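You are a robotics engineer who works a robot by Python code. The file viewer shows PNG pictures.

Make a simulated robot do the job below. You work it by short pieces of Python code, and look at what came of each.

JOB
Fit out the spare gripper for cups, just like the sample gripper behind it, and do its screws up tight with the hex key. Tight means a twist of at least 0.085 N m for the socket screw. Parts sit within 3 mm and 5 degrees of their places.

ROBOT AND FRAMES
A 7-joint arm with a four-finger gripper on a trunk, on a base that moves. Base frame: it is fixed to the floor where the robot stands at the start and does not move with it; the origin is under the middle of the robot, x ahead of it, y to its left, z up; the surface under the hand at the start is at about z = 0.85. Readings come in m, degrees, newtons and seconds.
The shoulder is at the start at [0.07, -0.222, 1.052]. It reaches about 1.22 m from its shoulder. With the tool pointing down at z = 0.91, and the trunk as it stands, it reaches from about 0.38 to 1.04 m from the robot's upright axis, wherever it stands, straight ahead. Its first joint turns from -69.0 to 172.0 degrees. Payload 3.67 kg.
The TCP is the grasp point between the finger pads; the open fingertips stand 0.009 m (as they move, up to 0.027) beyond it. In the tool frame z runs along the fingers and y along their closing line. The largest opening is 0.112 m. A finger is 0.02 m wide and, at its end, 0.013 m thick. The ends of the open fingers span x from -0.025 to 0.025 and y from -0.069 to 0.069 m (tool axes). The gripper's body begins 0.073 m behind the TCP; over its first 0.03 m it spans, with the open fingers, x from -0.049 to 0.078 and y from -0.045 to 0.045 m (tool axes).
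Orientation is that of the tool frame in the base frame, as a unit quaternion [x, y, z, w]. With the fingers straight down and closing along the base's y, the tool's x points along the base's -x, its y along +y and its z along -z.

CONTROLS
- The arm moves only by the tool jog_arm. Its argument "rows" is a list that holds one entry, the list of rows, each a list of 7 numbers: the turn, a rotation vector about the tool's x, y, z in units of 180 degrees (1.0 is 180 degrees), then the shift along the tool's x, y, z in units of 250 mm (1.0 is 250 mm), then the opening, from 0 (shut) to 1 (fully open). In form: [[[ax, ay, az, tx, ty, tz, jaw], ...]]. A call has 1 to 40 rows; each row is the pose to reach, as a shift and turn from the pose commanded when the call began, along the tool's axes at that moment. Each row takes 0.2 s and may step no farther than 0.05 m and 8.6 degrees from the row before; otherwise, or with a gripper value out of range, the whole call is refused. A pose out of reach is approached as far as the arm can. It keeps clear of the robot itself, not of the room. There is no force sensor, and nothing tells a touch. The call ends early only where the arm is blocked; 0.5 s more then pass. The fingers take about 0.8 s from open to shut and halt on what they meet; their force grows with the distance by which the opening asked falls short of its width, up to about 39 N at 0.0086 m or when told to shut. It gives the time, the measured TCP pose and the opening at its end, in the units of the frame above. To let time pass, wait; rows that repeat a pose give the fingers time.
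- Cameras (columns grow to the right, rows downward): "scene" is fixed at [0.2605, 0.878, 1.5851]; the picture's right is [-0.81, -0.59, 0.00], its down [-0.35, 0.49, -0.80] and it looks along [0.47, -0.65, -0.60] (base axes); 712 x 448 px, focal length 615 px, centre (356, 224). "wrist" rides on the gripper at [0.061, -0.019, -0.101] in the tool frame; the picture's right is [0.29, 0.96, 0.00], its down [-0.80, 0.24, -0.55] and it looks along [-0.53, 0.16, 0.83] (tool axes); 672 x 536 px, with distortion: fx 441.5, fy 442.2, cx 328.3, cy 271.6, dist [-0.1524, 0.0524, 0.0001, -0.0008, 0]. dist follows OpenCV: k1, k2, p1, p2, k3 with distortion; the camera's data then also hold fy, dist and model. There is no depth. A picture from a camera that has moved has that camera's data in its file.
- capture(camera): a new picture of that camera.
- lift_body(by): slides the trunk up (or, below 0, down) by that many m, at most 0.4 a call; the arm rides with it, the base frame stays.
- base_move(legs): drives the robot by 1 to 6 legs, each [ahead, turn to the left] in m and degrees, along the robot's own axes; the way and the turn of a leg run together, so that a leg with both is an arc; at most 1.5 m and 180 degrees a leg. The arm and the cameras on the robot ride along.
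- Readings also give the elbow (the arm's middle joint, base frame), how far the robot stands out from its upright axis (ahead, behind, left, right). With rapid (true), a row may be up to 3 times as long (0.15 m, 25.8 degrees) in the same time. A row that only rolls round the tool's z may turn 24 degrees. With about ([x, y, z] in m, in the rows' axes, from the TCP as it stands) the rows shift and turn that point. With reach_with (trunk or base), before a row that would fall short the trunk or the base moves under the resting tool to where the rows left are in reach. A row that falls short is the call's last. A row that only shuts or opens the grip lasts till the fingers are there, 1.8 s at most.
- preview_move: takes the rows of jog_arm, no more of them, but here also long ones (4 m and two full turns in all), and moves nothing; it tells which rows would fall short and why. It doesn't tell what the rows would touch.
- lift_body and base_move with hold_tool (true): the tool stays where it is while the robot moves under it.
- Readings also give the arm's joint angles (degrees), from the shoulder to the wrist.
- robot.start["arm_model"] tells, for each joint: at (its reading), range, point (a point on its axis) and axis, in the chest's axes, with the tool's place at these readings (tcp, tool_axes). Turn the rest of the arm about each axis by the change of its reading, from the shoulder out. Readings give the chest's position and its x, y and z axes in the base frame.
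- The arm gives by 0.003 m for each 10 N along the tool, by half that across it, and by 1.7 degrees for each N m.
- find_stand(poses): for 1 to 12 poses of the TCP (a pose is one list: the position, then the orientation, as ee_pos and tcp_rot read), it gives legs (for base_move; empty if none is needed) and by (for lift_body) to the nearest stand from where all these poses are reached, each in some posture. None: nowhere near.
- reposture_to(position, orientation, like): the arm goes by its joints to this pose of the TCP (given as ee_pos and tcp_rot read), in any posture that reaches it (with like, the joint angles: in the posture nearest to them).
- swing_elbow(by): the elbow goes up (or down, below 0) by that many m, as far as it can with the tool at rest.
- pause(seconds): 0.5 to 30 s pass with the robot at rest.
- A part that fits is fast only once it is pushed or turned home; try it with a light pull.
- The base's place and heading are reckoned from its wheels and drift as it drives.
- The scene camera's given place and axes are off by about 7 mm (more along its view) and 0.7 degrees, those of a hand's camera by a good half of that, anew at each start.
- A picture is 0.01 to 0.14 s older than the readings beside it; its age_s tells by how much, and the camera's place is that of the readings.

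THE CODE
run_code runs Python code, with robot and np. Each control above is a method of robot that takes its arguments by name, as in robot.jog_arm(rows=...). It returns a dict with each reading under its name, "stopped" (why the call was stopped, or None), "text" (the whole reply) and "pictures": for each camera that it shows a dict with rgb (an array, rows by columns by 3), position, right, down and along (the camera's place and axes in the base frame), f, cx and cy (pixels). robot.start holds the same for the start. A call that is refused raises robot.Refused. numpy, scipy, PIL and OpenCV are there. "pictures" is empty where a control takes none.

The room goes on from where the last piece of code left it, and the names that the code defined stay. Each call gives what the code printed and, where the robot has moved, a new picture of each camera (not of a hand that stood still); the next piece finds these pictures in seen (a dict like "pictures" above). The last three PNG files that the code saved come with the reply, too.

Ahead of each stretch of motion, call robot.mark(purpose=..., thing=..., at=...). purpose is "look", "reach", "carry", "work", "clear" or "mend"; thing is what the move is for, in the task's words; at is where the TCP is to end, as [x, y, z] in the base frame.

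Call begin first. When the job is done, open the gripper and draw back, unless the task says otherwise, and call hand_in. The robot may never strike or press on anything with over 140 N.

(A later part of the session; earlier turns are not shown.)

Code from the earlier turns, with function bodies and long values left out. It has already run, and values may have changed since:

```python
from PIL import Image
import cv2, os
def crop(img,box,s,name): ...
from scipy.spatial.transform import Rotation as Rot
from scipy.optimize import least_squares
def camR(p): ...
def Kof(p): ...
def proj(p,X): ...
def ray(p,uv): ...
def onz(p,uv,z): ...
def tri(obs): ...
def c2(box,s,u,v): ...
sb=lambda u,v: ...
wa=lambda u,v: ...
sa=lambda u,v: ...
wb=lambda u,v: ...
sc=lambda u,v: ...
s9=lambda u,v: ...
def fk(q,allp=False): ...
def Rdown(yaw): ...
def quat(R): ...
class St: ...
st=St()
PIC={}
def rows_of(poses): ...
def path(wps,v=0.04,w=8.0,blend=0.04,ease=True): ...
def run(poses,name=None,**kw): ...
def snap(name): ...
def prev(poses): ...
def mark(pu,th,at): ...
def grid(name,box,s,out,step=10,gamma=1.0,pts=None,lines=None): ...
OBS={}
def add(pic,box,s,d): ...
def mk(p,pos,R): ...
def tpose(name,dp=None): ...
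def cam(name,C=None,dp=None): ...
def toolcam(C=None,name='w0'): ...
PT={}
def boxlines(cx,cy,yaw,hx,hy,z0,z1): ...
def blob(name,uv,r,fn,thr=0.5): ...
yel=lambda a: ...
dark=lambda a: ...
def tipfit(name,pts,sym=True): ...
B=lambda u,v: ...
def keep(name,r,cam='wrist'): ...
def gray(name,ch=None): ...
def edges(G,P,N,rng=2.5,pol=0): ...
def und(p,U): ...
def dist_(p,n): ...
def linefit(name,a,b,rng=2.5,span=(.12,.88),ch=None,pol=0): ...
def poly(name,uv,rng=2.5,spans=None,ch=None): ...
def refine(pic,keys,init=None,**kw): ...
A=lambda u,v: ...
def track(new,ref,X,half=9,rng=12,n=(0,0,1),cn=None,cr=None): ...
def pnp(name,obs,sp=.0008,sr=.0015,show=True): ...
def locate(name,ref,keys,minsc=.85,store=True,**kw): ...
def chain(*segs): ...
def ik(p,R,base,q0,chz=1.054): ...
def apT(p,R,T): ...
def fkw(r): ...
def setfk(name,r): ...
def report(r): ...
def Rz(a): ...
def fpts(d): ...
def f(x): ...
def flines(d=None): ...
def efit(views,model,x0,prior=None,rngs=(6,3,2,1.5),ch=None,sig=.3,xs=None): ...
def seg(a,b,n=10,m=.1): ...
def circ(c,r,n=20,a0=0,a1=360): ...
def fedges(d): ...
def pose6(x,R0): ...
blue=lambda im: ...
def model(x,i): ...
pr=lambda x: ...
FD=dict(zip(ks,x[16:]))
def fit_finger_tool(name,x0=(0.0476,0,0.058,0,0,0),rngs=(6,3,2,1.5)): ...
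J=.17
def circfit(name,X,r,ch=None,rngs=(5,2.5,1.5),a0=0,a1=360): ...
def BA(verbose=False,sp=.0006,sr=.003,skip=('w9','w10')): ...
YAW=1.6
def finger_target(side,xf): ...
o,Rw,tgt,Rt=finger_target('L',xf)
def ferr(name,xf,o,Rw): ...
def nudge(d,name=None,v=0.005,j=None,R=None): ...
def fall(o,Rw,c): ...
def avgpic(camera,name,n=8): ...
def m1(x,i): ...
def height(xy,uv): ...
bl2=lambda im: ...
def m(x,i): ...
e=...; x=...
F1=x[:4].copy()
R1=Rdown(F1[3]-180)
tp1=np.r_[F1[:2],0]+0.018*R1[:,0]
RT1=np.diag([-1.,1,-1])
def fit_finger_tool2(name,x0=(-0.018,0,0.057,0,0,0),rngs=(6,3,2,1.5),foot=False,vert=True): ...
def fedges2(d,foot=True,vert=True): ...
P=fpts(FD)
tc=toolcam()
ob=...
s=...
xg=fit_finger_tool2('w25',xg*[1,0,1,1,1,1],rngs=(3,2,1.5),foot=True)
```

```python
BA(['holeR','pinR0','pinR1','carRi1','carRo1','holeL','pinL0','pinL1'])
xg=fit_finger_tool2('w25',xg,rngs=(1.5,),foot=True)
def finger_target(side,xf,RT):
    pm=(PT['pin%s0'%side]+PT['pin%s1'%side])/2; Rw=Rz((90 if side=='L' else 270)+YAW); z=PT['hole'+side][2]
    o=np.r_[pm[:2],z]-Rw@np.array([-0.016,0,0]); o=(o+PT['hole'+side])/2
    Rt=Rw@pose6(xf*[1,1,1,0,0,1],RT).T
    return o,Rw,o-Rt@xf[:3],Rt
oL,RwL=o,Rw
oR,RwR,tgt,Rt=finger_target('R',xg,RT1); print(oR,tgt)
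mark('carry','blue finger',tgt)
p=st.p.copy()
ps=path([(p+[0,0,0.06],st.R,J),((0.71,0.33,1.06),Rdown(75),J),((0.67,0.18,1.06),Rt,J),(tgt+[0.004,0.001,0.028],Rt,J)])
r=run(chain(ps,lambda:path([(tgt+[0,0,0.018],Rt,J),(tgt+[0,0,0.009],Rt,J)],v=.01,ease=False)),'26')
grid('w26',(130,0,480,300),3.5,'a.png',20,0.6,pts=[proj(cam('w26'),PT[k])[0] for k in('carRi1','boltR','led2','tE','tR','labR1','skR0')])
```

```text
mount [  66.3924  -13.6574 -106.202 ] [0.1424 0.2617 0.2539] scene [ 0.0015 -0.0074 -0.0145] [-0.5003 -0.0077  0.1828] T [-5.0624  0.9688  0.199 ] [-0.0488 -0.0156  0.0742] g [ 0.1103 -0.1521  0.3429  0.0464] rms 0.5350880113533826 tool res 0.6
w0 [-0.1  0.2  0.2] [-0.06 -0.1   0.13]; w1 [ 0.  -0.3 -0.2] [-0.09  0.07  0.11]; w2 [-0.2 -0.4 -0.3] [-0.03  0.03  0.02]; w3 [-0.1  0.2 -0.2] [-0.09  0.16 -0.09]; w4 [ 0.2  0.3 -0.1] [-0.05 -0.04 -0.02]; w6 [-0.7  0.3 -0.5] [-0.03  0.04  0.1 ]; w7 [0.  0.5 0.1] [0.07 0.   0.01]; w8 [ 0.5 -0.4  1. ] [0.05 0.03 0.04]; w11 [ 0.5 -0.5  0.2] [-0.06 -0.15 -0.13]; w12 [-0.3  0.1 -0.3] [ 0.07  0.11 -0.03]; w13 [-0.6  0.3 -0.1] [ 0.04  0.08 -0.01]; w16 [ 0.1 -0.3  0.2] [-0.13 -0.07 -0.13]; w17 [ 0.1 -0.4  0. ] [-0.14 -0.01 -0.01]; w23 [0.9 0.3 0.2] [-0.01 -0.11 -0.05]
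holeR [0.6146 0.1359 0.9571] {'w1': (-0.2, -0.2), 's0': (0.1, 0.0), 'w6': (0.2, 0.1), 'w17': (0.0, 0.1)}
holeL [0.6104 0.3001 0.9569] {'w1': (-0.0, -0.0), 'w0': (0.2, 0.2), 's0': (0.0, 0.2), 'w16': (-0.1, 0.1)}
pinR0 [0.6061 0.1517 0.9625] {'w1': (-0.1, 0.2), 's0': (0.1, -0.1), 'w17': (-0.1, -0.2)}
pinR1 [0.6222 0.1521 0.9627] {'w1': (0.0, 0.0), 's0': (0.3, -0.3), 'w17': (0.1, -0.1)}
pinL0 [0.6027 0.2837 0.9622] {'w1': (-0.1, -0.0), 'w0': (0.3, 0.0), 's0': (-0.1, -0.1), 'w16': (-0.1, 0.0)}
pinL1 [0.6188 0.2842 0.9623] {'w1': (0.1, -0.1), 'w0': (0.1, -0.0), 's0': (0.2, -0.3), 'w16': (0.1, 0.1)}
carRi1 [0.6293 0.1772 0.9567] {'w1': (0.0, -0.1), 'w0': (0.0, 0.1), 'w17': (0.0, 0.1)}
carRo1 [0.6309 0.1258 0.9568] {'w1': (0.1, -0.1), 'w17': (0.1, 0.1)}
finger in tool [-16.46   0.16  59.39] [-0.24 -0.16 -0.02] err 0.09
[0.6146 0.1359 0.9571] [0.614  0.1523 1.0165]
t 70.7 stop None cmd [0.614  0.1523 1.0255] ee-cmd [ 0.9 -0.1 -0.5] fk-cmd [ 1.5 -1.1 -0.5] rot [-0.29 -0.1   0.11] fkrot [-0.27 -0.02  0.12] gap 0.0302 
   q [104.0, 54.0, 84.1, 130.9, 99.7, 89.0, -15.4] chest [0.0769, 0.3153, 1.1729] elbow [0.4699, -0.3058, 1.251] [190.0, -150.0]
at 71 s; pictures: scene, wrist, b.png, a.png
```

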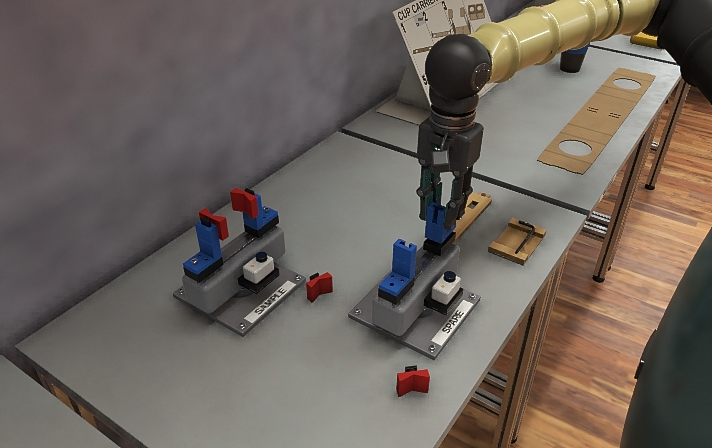

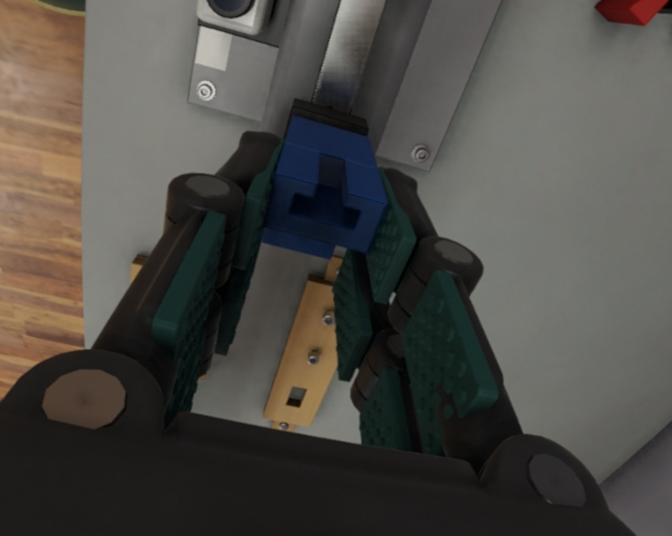

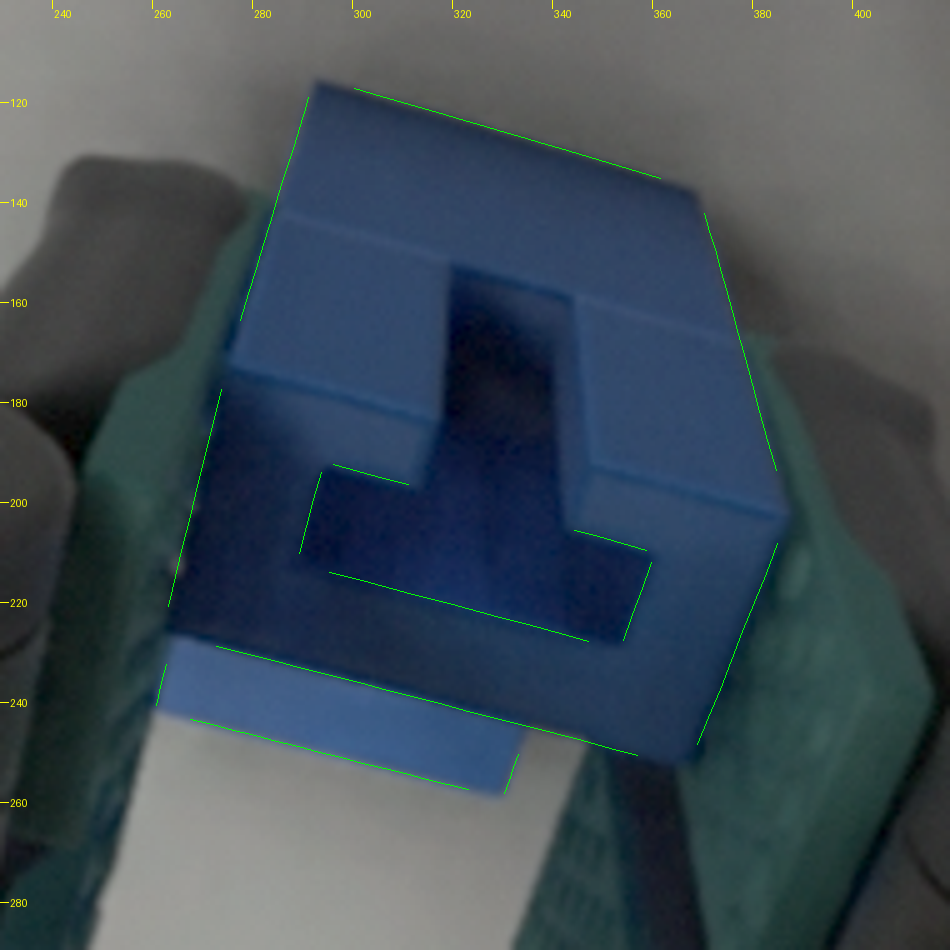

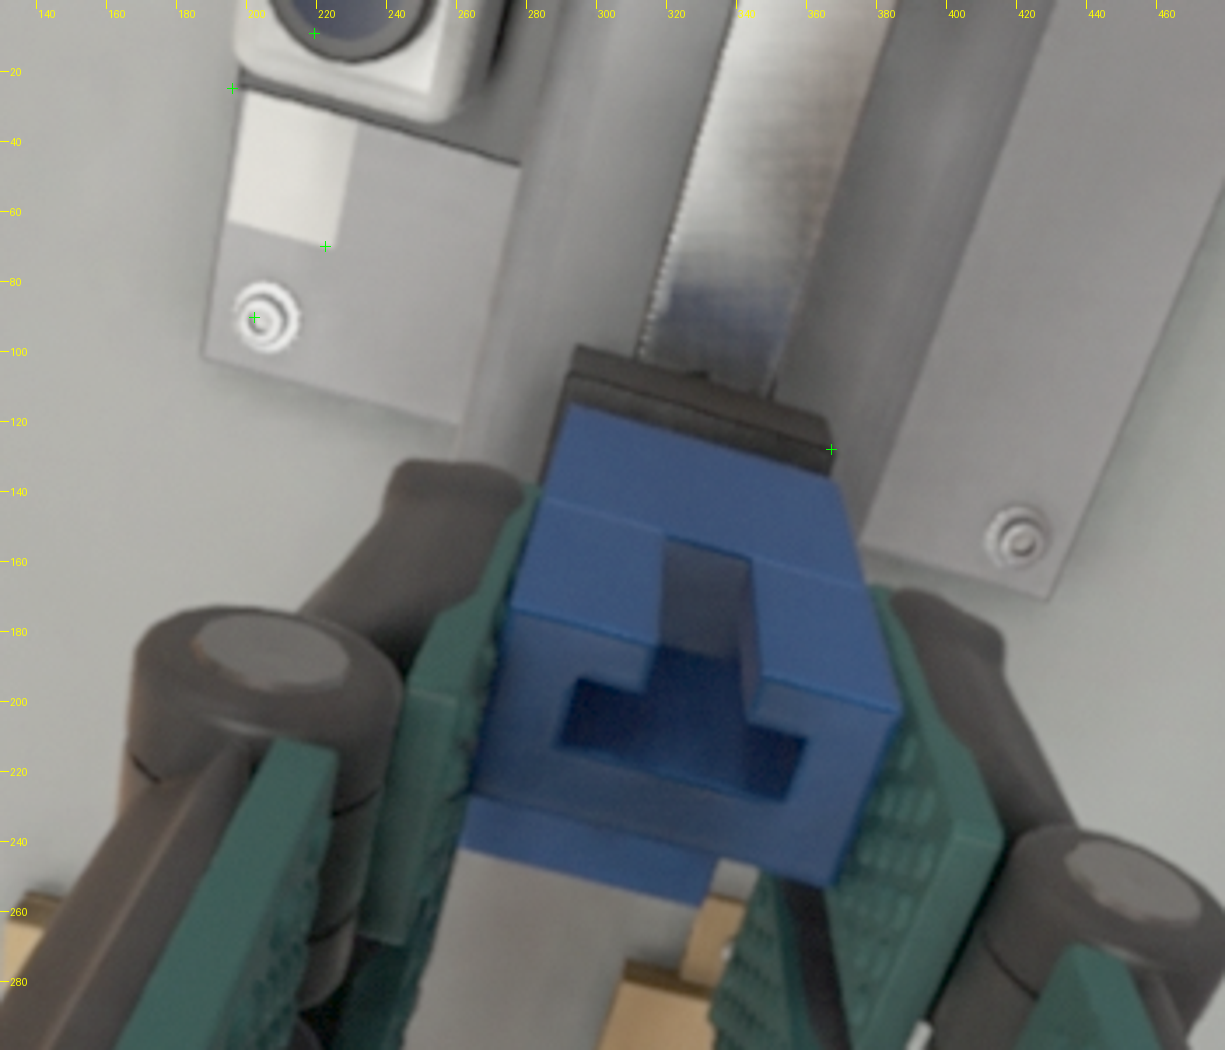

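```python
add('w26',(130,0),3.5,dict(boltR=(262,322),labR1=(334,247),carRi1=(833,450),carRi0=(566,373),skR1=(521,165),stripL0=(622,982),boltR2=(1022,543)))
add('w17',(215,290),9,dict(carRi0=(245,188)))
add('w16',(230,10),4,dict(boltR2=(353,1013)))
u,sc_=track('w26','w6',PT['labR1'],half=7,rng=5); print(u,sc_,OBS['labR1']['w26'])
BA(['carRi0','carRi1','holeR','pinR0','pinR1','boltR','labR1','skR1','boltR2'])
oR,RwR,tgt,Rt=finger_target('R',xg,RT1)
print(RwR.T@(PT['carRi0']-oR),RwR.T@(PT['carRi1']-oR),RwR.T@(PT['carRo1']-oR))
xg2=fit_finger_tool2('w26',xg,rngs=(1.5,),foot=True)
def ferr(name,xf,o,Rw,RT):
    t,R=tpose(name); pm=np.array([-0.016,0,0]); Rf=R@pose6(xf,RT)
    e=t+R@xf[:3]+Rf@pm-(o+Rw@pm); print('foot - seat mm',(e*1e3).round(2),'deg',np.degrees(Rot.from_matrix(Rf@Rw.T).as_rotvec()).round(2)); return e
e=ferr('w26',xg,oR,RwR,RT1); ferr('w26',xg2,oR,RwR,RT1)
```

```text
[224.7953  70.3607] 0.9585707187652588 [225.0714  70.2143]
mount [  66.5011  -13.5177 -106.2142] [0.1953 0.2227 0.267 ] scene [ 0.0013 -0.0076 -0.0142] [-0.4955 -0.0076  0.1966] T [-4.9791  0.8874  0.2803] [-0.0493  0.006   0.0706] g [ 0.1264 -0.1497  0.3564  0.0427] rms 0.6249018784387469 tool res 0.6
w0 [-0.1  0.3  0.1] [-0.03 -0.07  0.13]; w1 [ 0.1 -0.1 -0.2] [-0.1   0.1   0.11]; w2 [-0.4 -0.3 -0.6] [-0.03 -0.05  0.02]; w3 [-0.1  0.2 -0.1] [-0.08  0.15 -0.08]; w4 [ 0.2  0.2 -0.1] [-0.04 -0.04 -0.02]; w6 [-0.7  0.3 -0.4] [-0.03  0.04  0.11]; w7 [0.  0.5 0.1] [0.06 0.   0.04]; w8 [ 0.5 -0.5  1.1] [0.06 0.04 0.06]; w11 [ 0.4 -0.5  0.2] [-0.06 -0.14 -0.13]; w12 [-0.3  0.2 -0.3] [ 0.08  0.13 -0.02]; w13 [-0.6  0.3 -0.1] [ 0.04  0.08 -0.01]; w16 [-0.1 -0.3  0.2] [-0.11 -0.14 -0.11]; w17 [-0.2 -0.4  0. ] [-0.14 -0.11 -0.  ]; w23 [1.  0.3 0.2] [-0.01 -0.14 -0.04]; w26 [ 0.4 -0.  -0. ] [-0.01  0.3  -0.07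]
boltR [0.5455 0.147  0.8634] {'w1': (-0.2, -0.1), 'w0': (-0.4, 1.2), 'w2': (-0.3, 0.1), 's0': (-0.2, 0.1), 'w6': (0.2, -0.4), 'w7': (-0.1, 0.1), 'w8': (-0.1, 0.1), 'w26': (-0.3, -0.9)}
labR1 [0.5541 0.1611 0.8598] {'w1': (-0.1, -0.0), 'w0': (0.5, -0.3), 'w2': (-0.2, 0.1), 's0': (-0.8, -0.4), 'w6': (0.0, 0.0), 'w7': (0.2, 0.1), 'w26': (-0.5, 0.2)}
skR1 [0.5849 0.1894 0.9106] {'w1': (0.8, -0.1), 'w0': (0.2, -0.3), 's0': (0.5, -0.5), 'w26': (0.3, 0.3)}
holeR [0.6144 0.1359 0.9574] {'w1': (-0.1, -0.2), 's0': (0.2, 0.0), 'w6': (0.1, 0.1), 'w17': (0.0, 0.1)}
pinR0 [0.606  0.1517 0.9628] {'w1': (-0.1, 0.2), 's0': (0.1, -0.1), 'w17': (-0.1, -0.2)}
pinR1 [0.6221 0.1521 0.963 ] {'w1': (0.0, -0.0), 's0': (0.3, -0.3), 'w17': (0.1, -0.1)}
carRi1 [0.6294 0.1771 0.9569] {'w1': (-0.1, -0.0), 'w0': (-0.0, 0.2), 'w17': (0.5, 0.1), 'w26': (-0.4, -0.2)}
carRi0 [0.599  0.1759 0.9564] {'w26': (0.9, 0.1), 'w17': (-2.4, -0.2)}
boltR2 [0.683  0.1504 0.8632] {'w26': (-0.0, -0.0), 'w16': (0.0, 0.0)}
[-0.0403 -0.0144 -0.001 ] [-0.0407  0.0161 -0.0005] [ 0.0105  0.0159 -0.0002]
finger in tool [-16.24   0.04  58.99] [-0.07 -0.11 -0.11] err 0.12
foot - seat mm [ 1.83 -1.49  8.18] deg [-0.44  0.05  0.05]
foot - seat mm [ 1.68 -1.28  8.58] deg [-0.39  0.23  0.14]
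at 71 s; pictures: b.png
```

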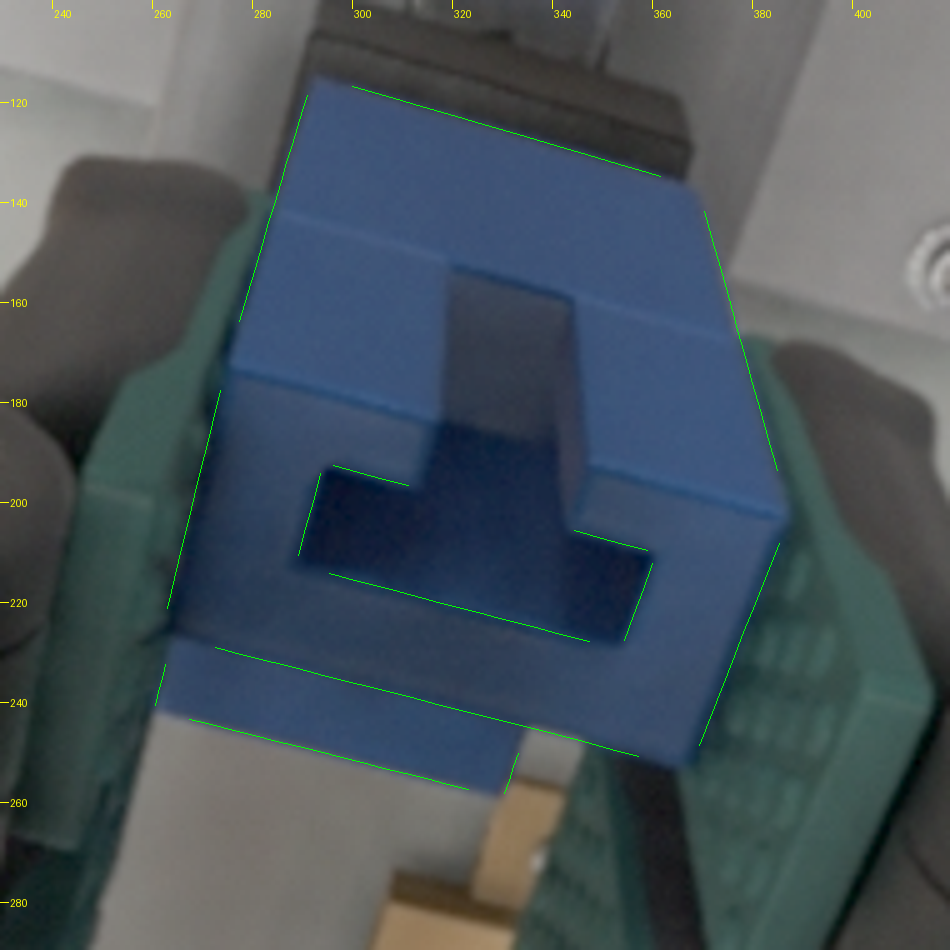

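```python
OBS['carRi0'].pop('w17'); PT.pop('carRi0')
BA(['carRi1','holeR'])
oR,RwR,tgt,Rt=finger_target('R',xg,RT1)
def caredge(name,o,Rw,show=True):
    c=cam(name)
    m=lambda x,i:[o+(l@Rz(x[2]).T+[x[0],x[1],0])@Rw.T for l in [seg((-.041,-x[3],0),(-.041,x[3],0),16),seg((-.041,-x[3],-.0155),(-.041,x[3],-.0155),8,.03),seg((-.041,x[3],0),(-.041,x[3],-.0155),5),seg((-.041,-x[3],0),(-.041,-x[3],-.0155),5),seg((-.041,x[3],0),(-.0385,x[3],0),4),seg((-.041,-x[3],0),(-.0385,-x[3],0),4)]]
    x,e=efit([(c,name)],m,[0,0,0,.016],lambda x:np.array([x[2]/.2]),rngs=(2,1.5)); print('carriage offset',x[:2]*1e3,x[2],'half',x[3],e)
    grid(name,(270,85,390,160),9,'a.png',20,0.5,lines=[proj(c,l) for l in m(x,0)]); return x
x=caredge('w26',oR,RwR)
print([RwR.T@(onz(cam('w26'),OBS[k]['w26'],oR[2])-oR) for k in('carRi0','carRi1')])
e=ferr('w26',(xg+xg2)/2,oR,RwR,RT1)
```

```text
mount [  66.404   -13.5515 -106.1717] [0.1856 0.2495 0.254 ] scene [ 0.0014 -0.0077 -0.0142] [-0.4894  0.0086  0.2066] T [-5.0899  0.9272  0.3138] [-0.0542  0.0054  0.0677] g [ 0.1071 -0.1539  0.3271  0.0467] rms 0.5629090203910134 tool res 0.6
w0 [-0.1  0.2  0.2] [-0.04 -0.09  0.13]; w1 [ 0.1 -0.1 -0.2] [-0.1   0.09  0.11]; w2 [-0.3 -0.4 -0.5] [-0.03 -0.03  0.02]; w3 [-0.1  0.2 -0.2] [-0.08  0.15 -0.09]; w4 [ 0.2  0.2 -0.1] [-0.04 -0.04 -0.02]; w6 [-0.8  0.3 -0.4] [-0.03  0.03  0.1 ]; w7 [0.  0.5 0.1] [0.06 0.   0.03]; w8 [ 0.5 -0.4  1.1] [0.05 0.04 0.06]; w11 [ 0.4 -0.5  0.2] [-0.06 -0.14 -0.13]; w12 [-0.3  0.2 -0.3] [ 0.07  0.12 -0.03]; w13 [-0.6  0.3 -0.1] [ 0.04  0.08 -0.01]; w16 [ 0.  -0.3  0.1] [-0.13 -0.13 -0.11]; w17 [ 0.  -0.5 -0.1] [-0.13 -0.06 -0.  ]; w23 [1.  0.3 0.2] [-0.   -0.13 -0.04]; w26 [0.  0.  0.2] [ 0.01  0.18 -0.02]
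holeR [0.6145 0.1359 0.9572] {'w1': (-0.2, -0.1), 's0': (0.1, 0.0), 'w6': (0.1, 0.1), 'w17': (-0.0, 0.1)}
carRi1 [0.6293 0.1771 0.9569] {'w1': (-0.1, -0.1), 'w0': (-0.0, 0.1), 'w17': (-0.0, 0.1), 'w26': (0.0, -0.1)}
carriage offset [-0.055  22.6089] 0.2949090428391264 half -0.006265558234848881 0.38006658341419525
[array([-0.0405, -0.0152,  0.    ]), array([-0.0408,  0.0158,  0.    ])]
foot - seat mm [ 1.27 -1.29  8.83] deg [-0.4   0.02  0.14]
at 71 s; pictures: a.png
```

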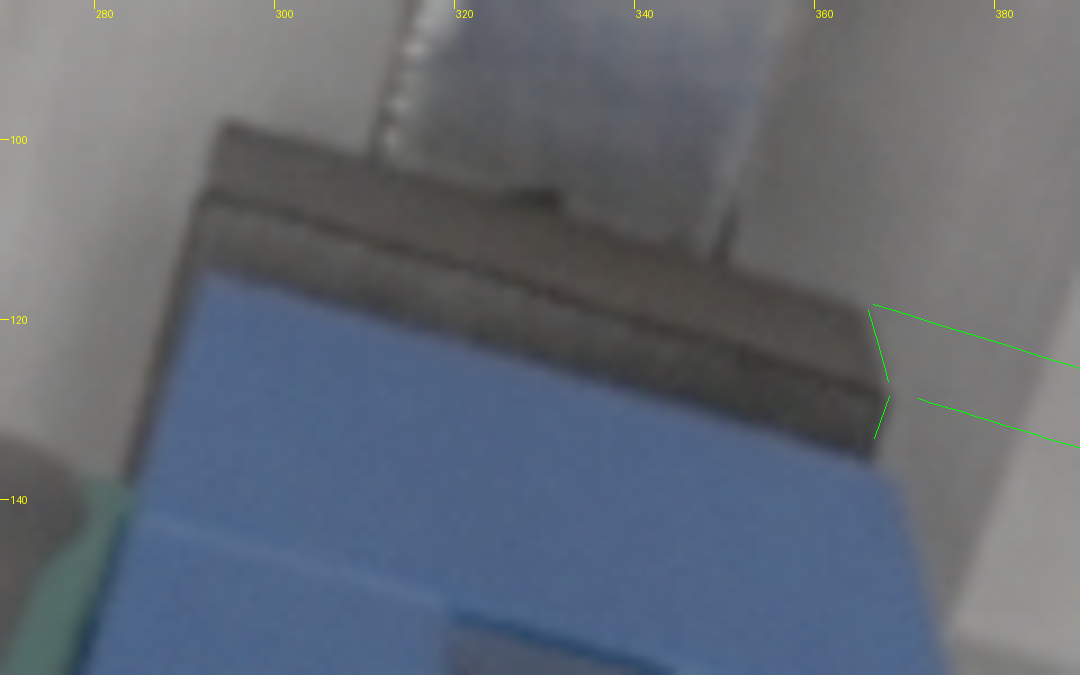

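```python
print([RwR.T@(onz(cam('w26'),c2((270,85),9,*u),oR[2])-oR) for u in((198,197),(891,393))])
PT['carRi0']=onz(cam('w26'),OBS['carRi0']['w26'],oR[2]); PT['cbR0']=onz(cam('w26'),c2((270,85),9,224,120),oR[2]-.0155)
RK=['boltR','labR1','boltR2','skR1','stripL0','scrR']
r=nudge([-1.15,1.15,-2.2],'27')
t,R=locate('w27','w26',RK,half=7,store=False); e=ferr('w27',(xg+xg2)/2,oR,RwR,RT1)
grid('w27',(270,85,390,160),9,'a.png',20,0.5,pts=[proj(cam('w27'),PT[k])[0] for k in('carRi0','carRi1')])
```

```text
[array([-0.0405, -0.0151,  0.    ]), array([-0.0409,  0.0162,  0.    ])]
t 71.1 stop None cmd [0.6128 0.1535 1.0233] ee-cmd [ 1.9 -1.1  0.7] fk-cmd [ 2.4 -1.2 -0.8] rot [-0.3  -0.08  0.1 ] fkrot [-0.25 -0.05  0.01] gap 0.0302 
   q [103.8, 53.9, 84.0, 131.0, 99.4, 88.8, -15.1] chest [0.077, 0.3152, 1.1729] elbow [0.4726, -0.3072, 1.251] [190.0, -150.0]
pnp w27 [-0.95 -0.07  0.26] [-0.    0.08  0.07] res [-0.1  0.  -0.2  0.   0.  -0.2  0.1  0.1 -0.1 -0.1  0.1  0.1]
foot - seat mm [ 0.25 -0.27  6.29] deg [-0.38 -0.13  0.12]
at 71 s; pictures: scene, wrist, a.png
```

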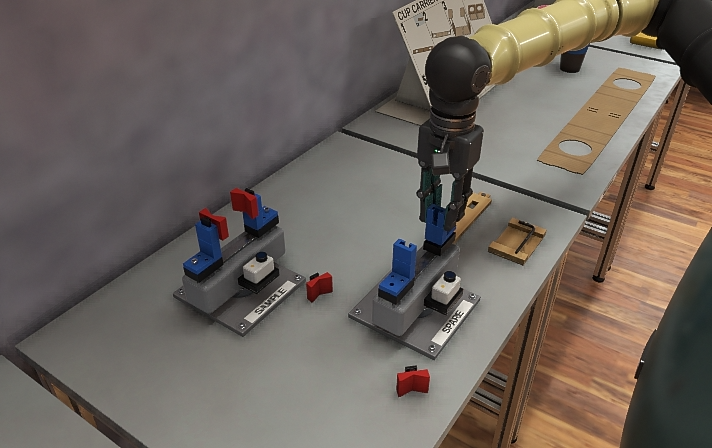

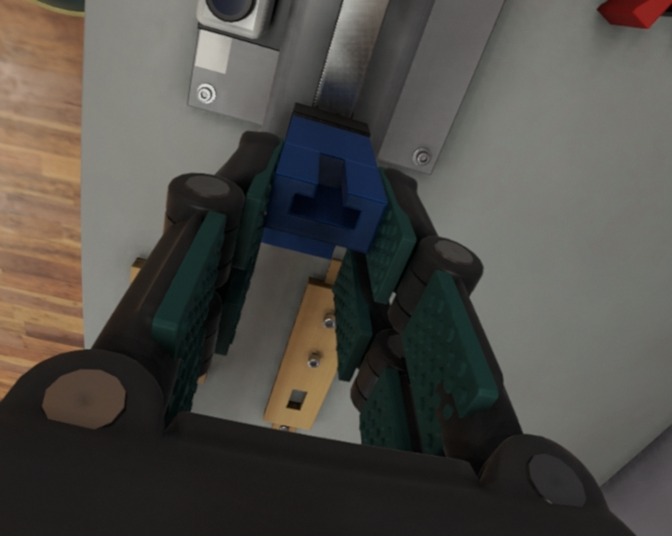

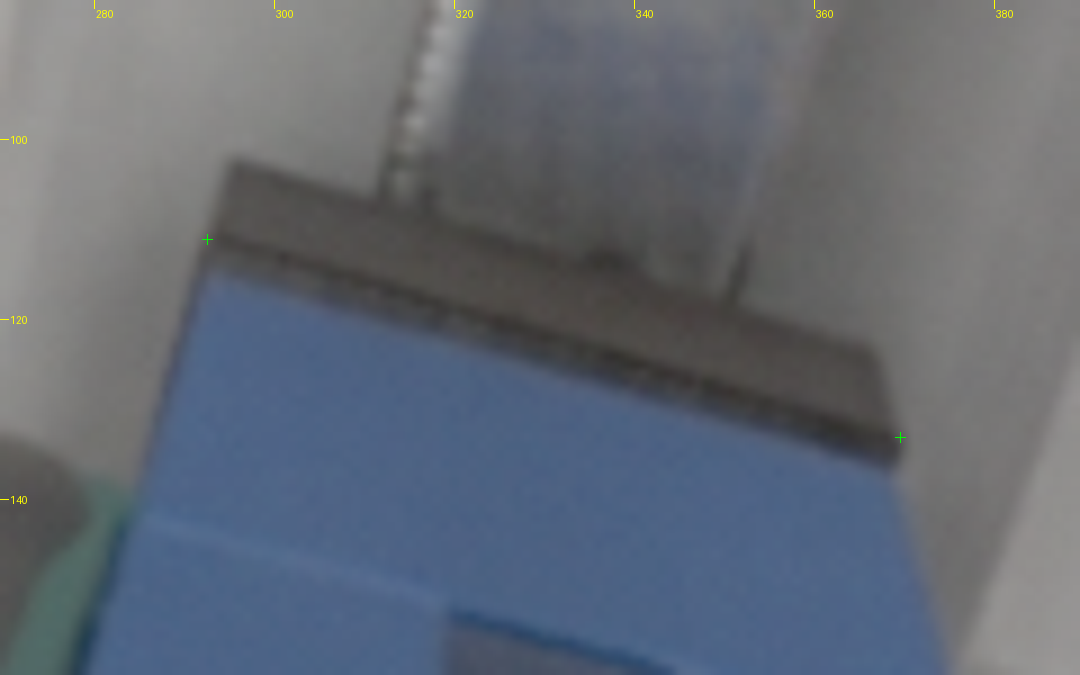

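```python
r=nudge([0,0.1,-9.0],'28',v=0.003)
t,R=locate('w28','w27',RK,half=7,store=False); xg3=fit_finger_tool2('w28',xg,rngs=(1.5,),foot=True); e=ferr('w28',(xg+xg2)/2,oR,RwR,RT1)
grid('w28',(270,85,390,160),9,'a.png',20,0.5,pts=[proj(cam('w28'),PT[k])[0] for k in('carRi0','carRi1')])
```

```text
t 72.3 stop None cmd [0.6128 0.1536 1.0143] ee-cmd [ 3.  -1.6  3.5] fk-cmd [ 1.3 -1.5  1.3] rot [-0.13 -0.08  0.1 ] fkrot [-0.19  0.05  0.06] gap 0.0302 
   q [103.4, 54.0, 83.5, 131.2, 98.8, 88.3, -15.1] chest [0.0767, 0.3152, 1.173] elbow [0.4715, -0.3054, 1.2474] [190.0, -150.0]
pnp w28 [ 0.08 -0.1   0.52] [ 0.01 -0.01 -0.01] res [-0.  -0.1 -0.1 -0.1  0.   0.2  0.   0.   0.1  0.1  0.  -0.1]
finger in tool [-16.41   0.04  59.25] [ 0.02 -0.13 -0.16] err 0.09
foot - seat mm [ 0.1 -0.5 -0.4] deg [-0.31 -0.11  0.1 ]
at 72 s; pictures: scene, wrist, b.png, a.png
```

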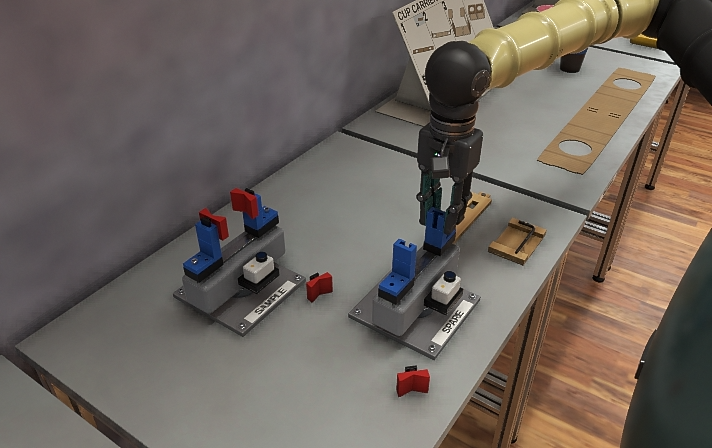

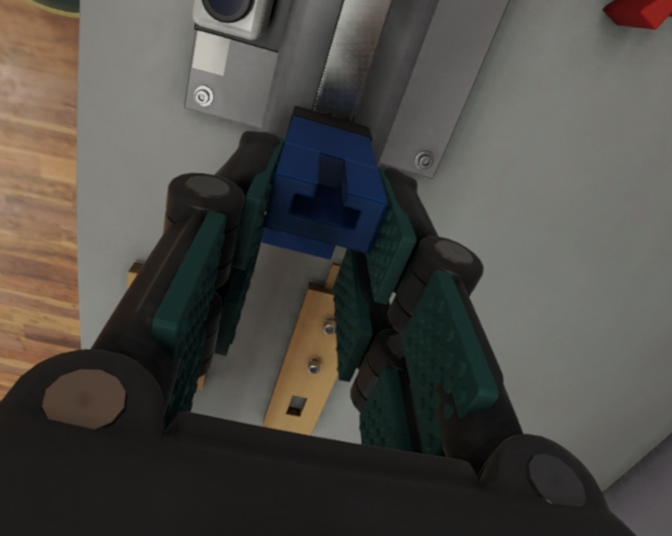

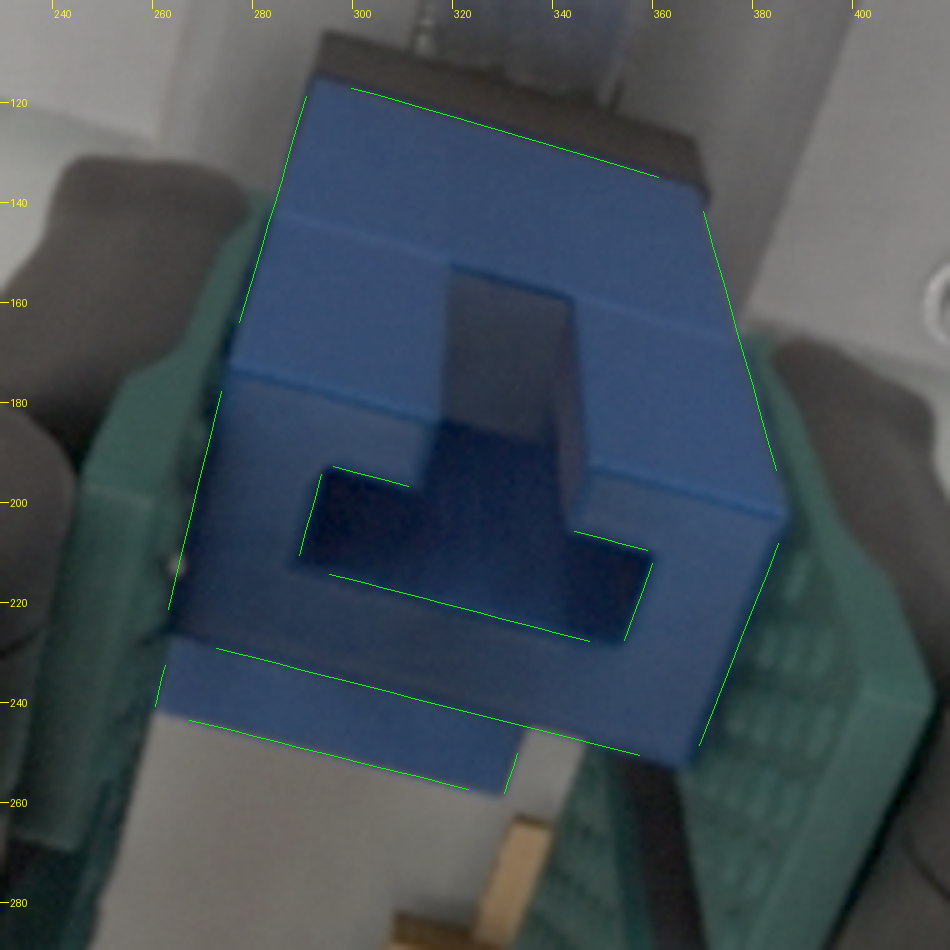

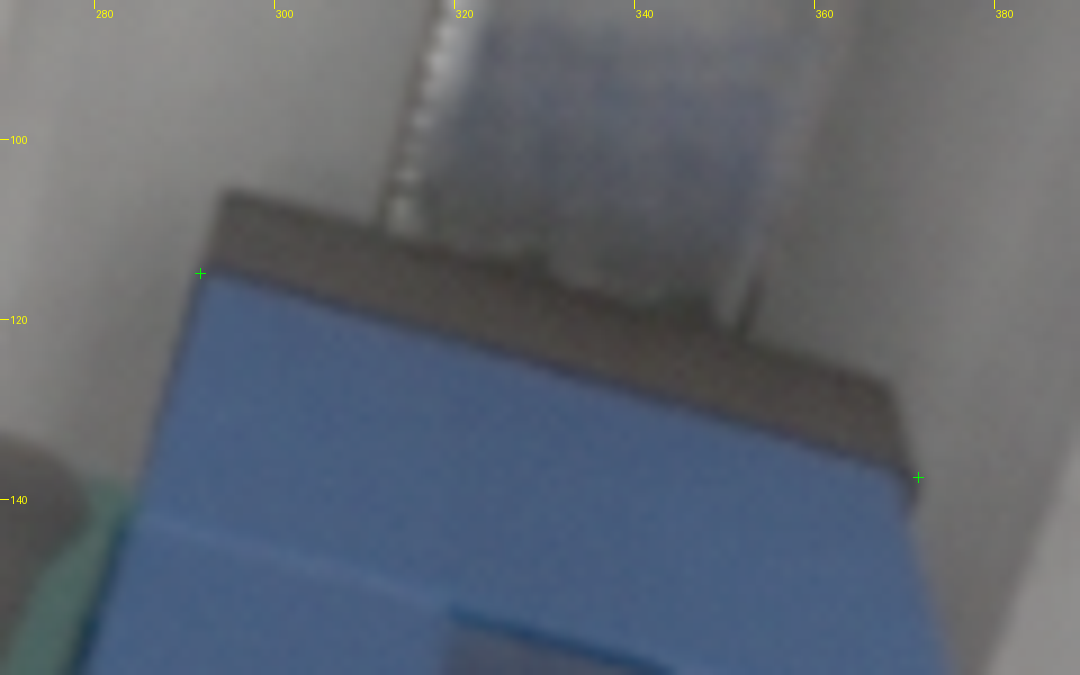

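```python
p=st.p+np.array([0,0,0.001]); Rc=st.R
mark('clear','blue finger',p+[0,0,0.05])
r=run(chain([(p,Rc,.40)],lambda:path([(p+[0,0,0.032],Rc,.42)],v=.03,ease=False)),'29')
RS=Rdown(91.6); print(PT['scrR'],PT['scrL']); tps=PT['scrR']-0.015*RS[:,0]
mark('reach','screw',(tps[0],tps[1],0.889))
r=run(path([(p+[0,-0.003,0.055],Rc,.42),((0.655,0.03,1.03),RS,.3),((tps[0],tps[1]+0.004,0.95),RS,.25),((tps[0],tps[1],0.915),RS,.22)]),'30')
grid('w30',(250,0,410,240),5,'a.png',20,0.7,pts=[proj(cam('w30'),PT[k])[0] for k in('scrR','scrL')])
grid('s30',(405,195,475,265),14,'b.png',10,0.7)
```

```text
t 73.8 stop None cmd [0.6128 0.1536 1.0473] ee-cmd [ 1.4 -1.   0.1] fk-cmd [ 1.2 -2.5  0.8] rot [ 0.03 -0.07  0.1 ] fkrot [-0.03 -0.14  0.12] gap 0.0463 
   q [105.5, 54.0, 85.5, 130.6, 102.0, 90.2, -15.5] chest [0.0767, 0.3143, 1.1728] elbow [0.4682, -0.3056, 1.2614] [190.0, -150.0]
[ 0.6687 -0.0352  0.87  ] [0.6679 0.0094 0.8695]
t 76.5 stop None cmd [ 0.6691 -0.0502  0.915 ] ee-cmd [ 3.1 -1.7  2.2] fk-cmd [ 2.1 -0.8  3. ] rot [-0.3   0.08  0.09] fkrot [-0.23  0.04  0.13] gap 0.0247 
   q [97.7, 72.0, 77.0, 121.9, 88.9, 84.1, -42.1] chest [0.0766, 0.315, 1.1727] elbow [0.3388, -0.3899, 1.1913] [210.0, -130.0]
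at 77 s; pictures: scene, wrist, a.png, b.png
```

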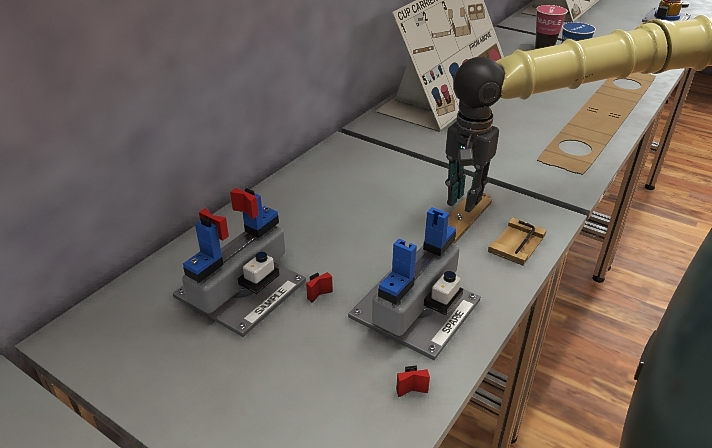

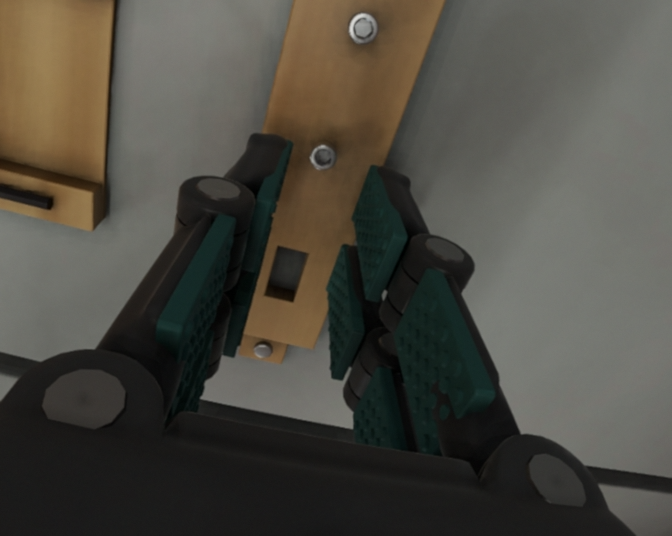

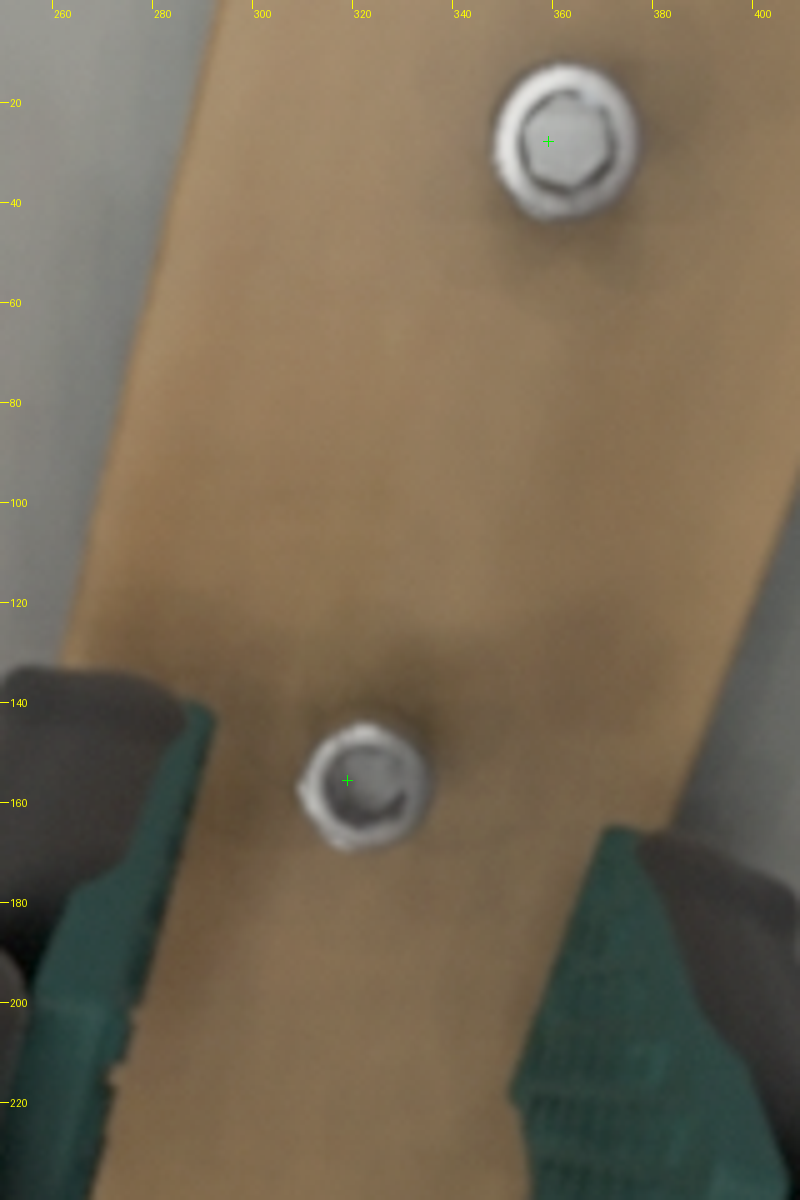

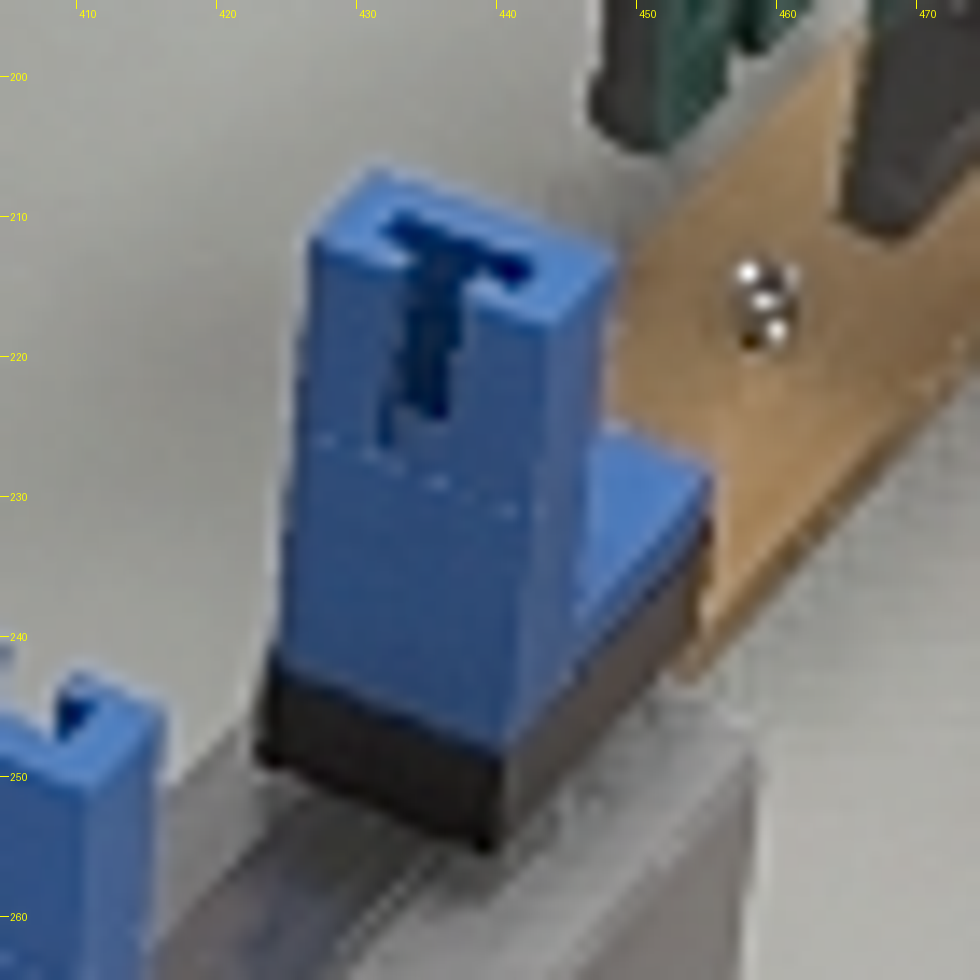

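```python
def rect(name,X,half,ppm=30,gamma=.8,c=None,ax=((1,0,0),(0,1,0)),tick=True):
    c=c or cam(name); n=int(half*1e3*ppm); g=np.arange(-n,n+1)/ppm*1e-3; a,b=np.meshgrid(g,-g)
    P=np.array(X)+a.reshape(-1,1)*np.array(ax[0])+b.reshape(-1,1)*np.array(ax[1]); U=proj(c,P).astype(np.float32).reshape(2*n+1,2*n+1,2)
    im=cv2.remap(PIC[name]['rgb'],U[...,0],U[...,1],cv2.INTER_CUBIC); im=(255*(im/255.)**gamma).astype(np.uint8).copy()
    if tick:
        for k in range(-int(half*1e3),int(half*1e3)+1):
            q=int(n+k*ppm); L=10 if k%5==0 else 4
            cv2.line(im,(q,0),(q,L),(255,255,0)); cv2.line(im,(0,q),(L,q),(255,255,0))
        cv2.drawMarker(im,(n,n),(0,255,0),cv2.MARKER_CROSS,8)
    return im
def sv(ims,out): Image.fromarray(np.concatenate(ims,1)).save(out)
add('w30',(250,0),5,dict(scrL=(567,141),scrR=(364,788)))
for k,uv in dict(kshort=(52,203),restE=(93,230)).items(): print(k,proj(cam('w30'),PT[k]))
BA(['scrL','scrR'])
sv([rect('w30',PT['scrL'],.007,35),rect('w30',PT['scrR'],.007,35)],'a.png')
sv([rect('w30',[.564,-.087,.8655],.012,25),rect('w2',[.534,-.002,.8655],.012,25)],'b.png')
B=lambda u,v:np.array([u,v],float)
grid('w30',(210,125,420,390),4,'c.png',20,0.6)
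```

```text
kshort [[ 45.3744 203.3332]]
restE [[ 89.0218 230.9102]]
mount [  66.4275  -13.6147 -106.0878] [0.1689 0.2223 0.2298] scene [ 0.0011 -0.0081 -0.0144] [-0.4811 -0.0137  0.2194] T [-5.304   0.8909  0.2155] [-0.0196  0.0223  0.0218] g [ 0.101  -0.1556  0.3064  0.0467] rms 0.5638067494320026 tool res 0.7
w0 [-0.1  0.2  0.1] [-0.05 -0.07  0.11]; w1 [ 0.  -0.1 -0.2] [-0.11  0.09  0.09]; w2 [-0.3 -0.3 -0.5] [-0.04 -0.03  0.01]; w3 [-0.   0.2 -0.1] [-0.08  0.15 -0.09]; w4 [ 0.2  0.3 -0. ] [-0.05 -0.05 -0.03]; w6 [-0.8  0.3 -0.4] [-0.04  0.03  0.09]; w7 [0.  0.4 0.1] [0.06 0.   0.02]; w8 [ 0.5 -0.5  1.1] [0.05 0.03 0.05]; w11 [ 0.4 -0.5  0.2] [-0.06 -0.12 -0.15]; w12 [-0.3  0.2 -0.3] [ 0.05  0.11 -0.  ]; w13 [-0.7  0.4 -0.1] [ 0.05  0.08 -0.02]; w16 [ 0.1 -0.3  0.2] [-0.13 -0.16 -0.07]; w17 [ 0.2 -0.5  0. ] [-0.13 -0.08  0.03]; w23 [1.  0.3 0.3] [-0.01 -0.14 -0.03]; w26 [0.2 0.1 0.3] [-0.    0.14 -0.  ]; w30 [-0.5 -0.2 -0.3] [-0.02  0.03  0.  ]
boltR [0.5455 0.1471 0.8635] {'w1': (-0.2, -0.1), 'w0': (-0.4, 1.3), 'w2': (-0.3, 0.1), 's0': (-0.2, 0.1), 'w6': (0.2, -0.4), 'w7': (-0.1, 0.1), 'w8': (-0.1, 0.0), 'w26': (-0.3, -0.8)}
scrR [ 0.6689 -0.0353  0.87  ] {'w2': (-0.2, -0.1), 's0': (0.3, -0.3), 'w16': (0.4, 0.1), 'w30': (-0.0, -0.2)}
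scrL [0.668  0.0096 0.8695] {'w2': (-0.0, -0.1), 's0': (0.1, 0.3), 'w4': (0.2, 0.0), 'w16': (0.3, -0.1), 'w30': (-0.0, 0.2)}
at 77 s; pictures: a.png, b.png, c.png
```

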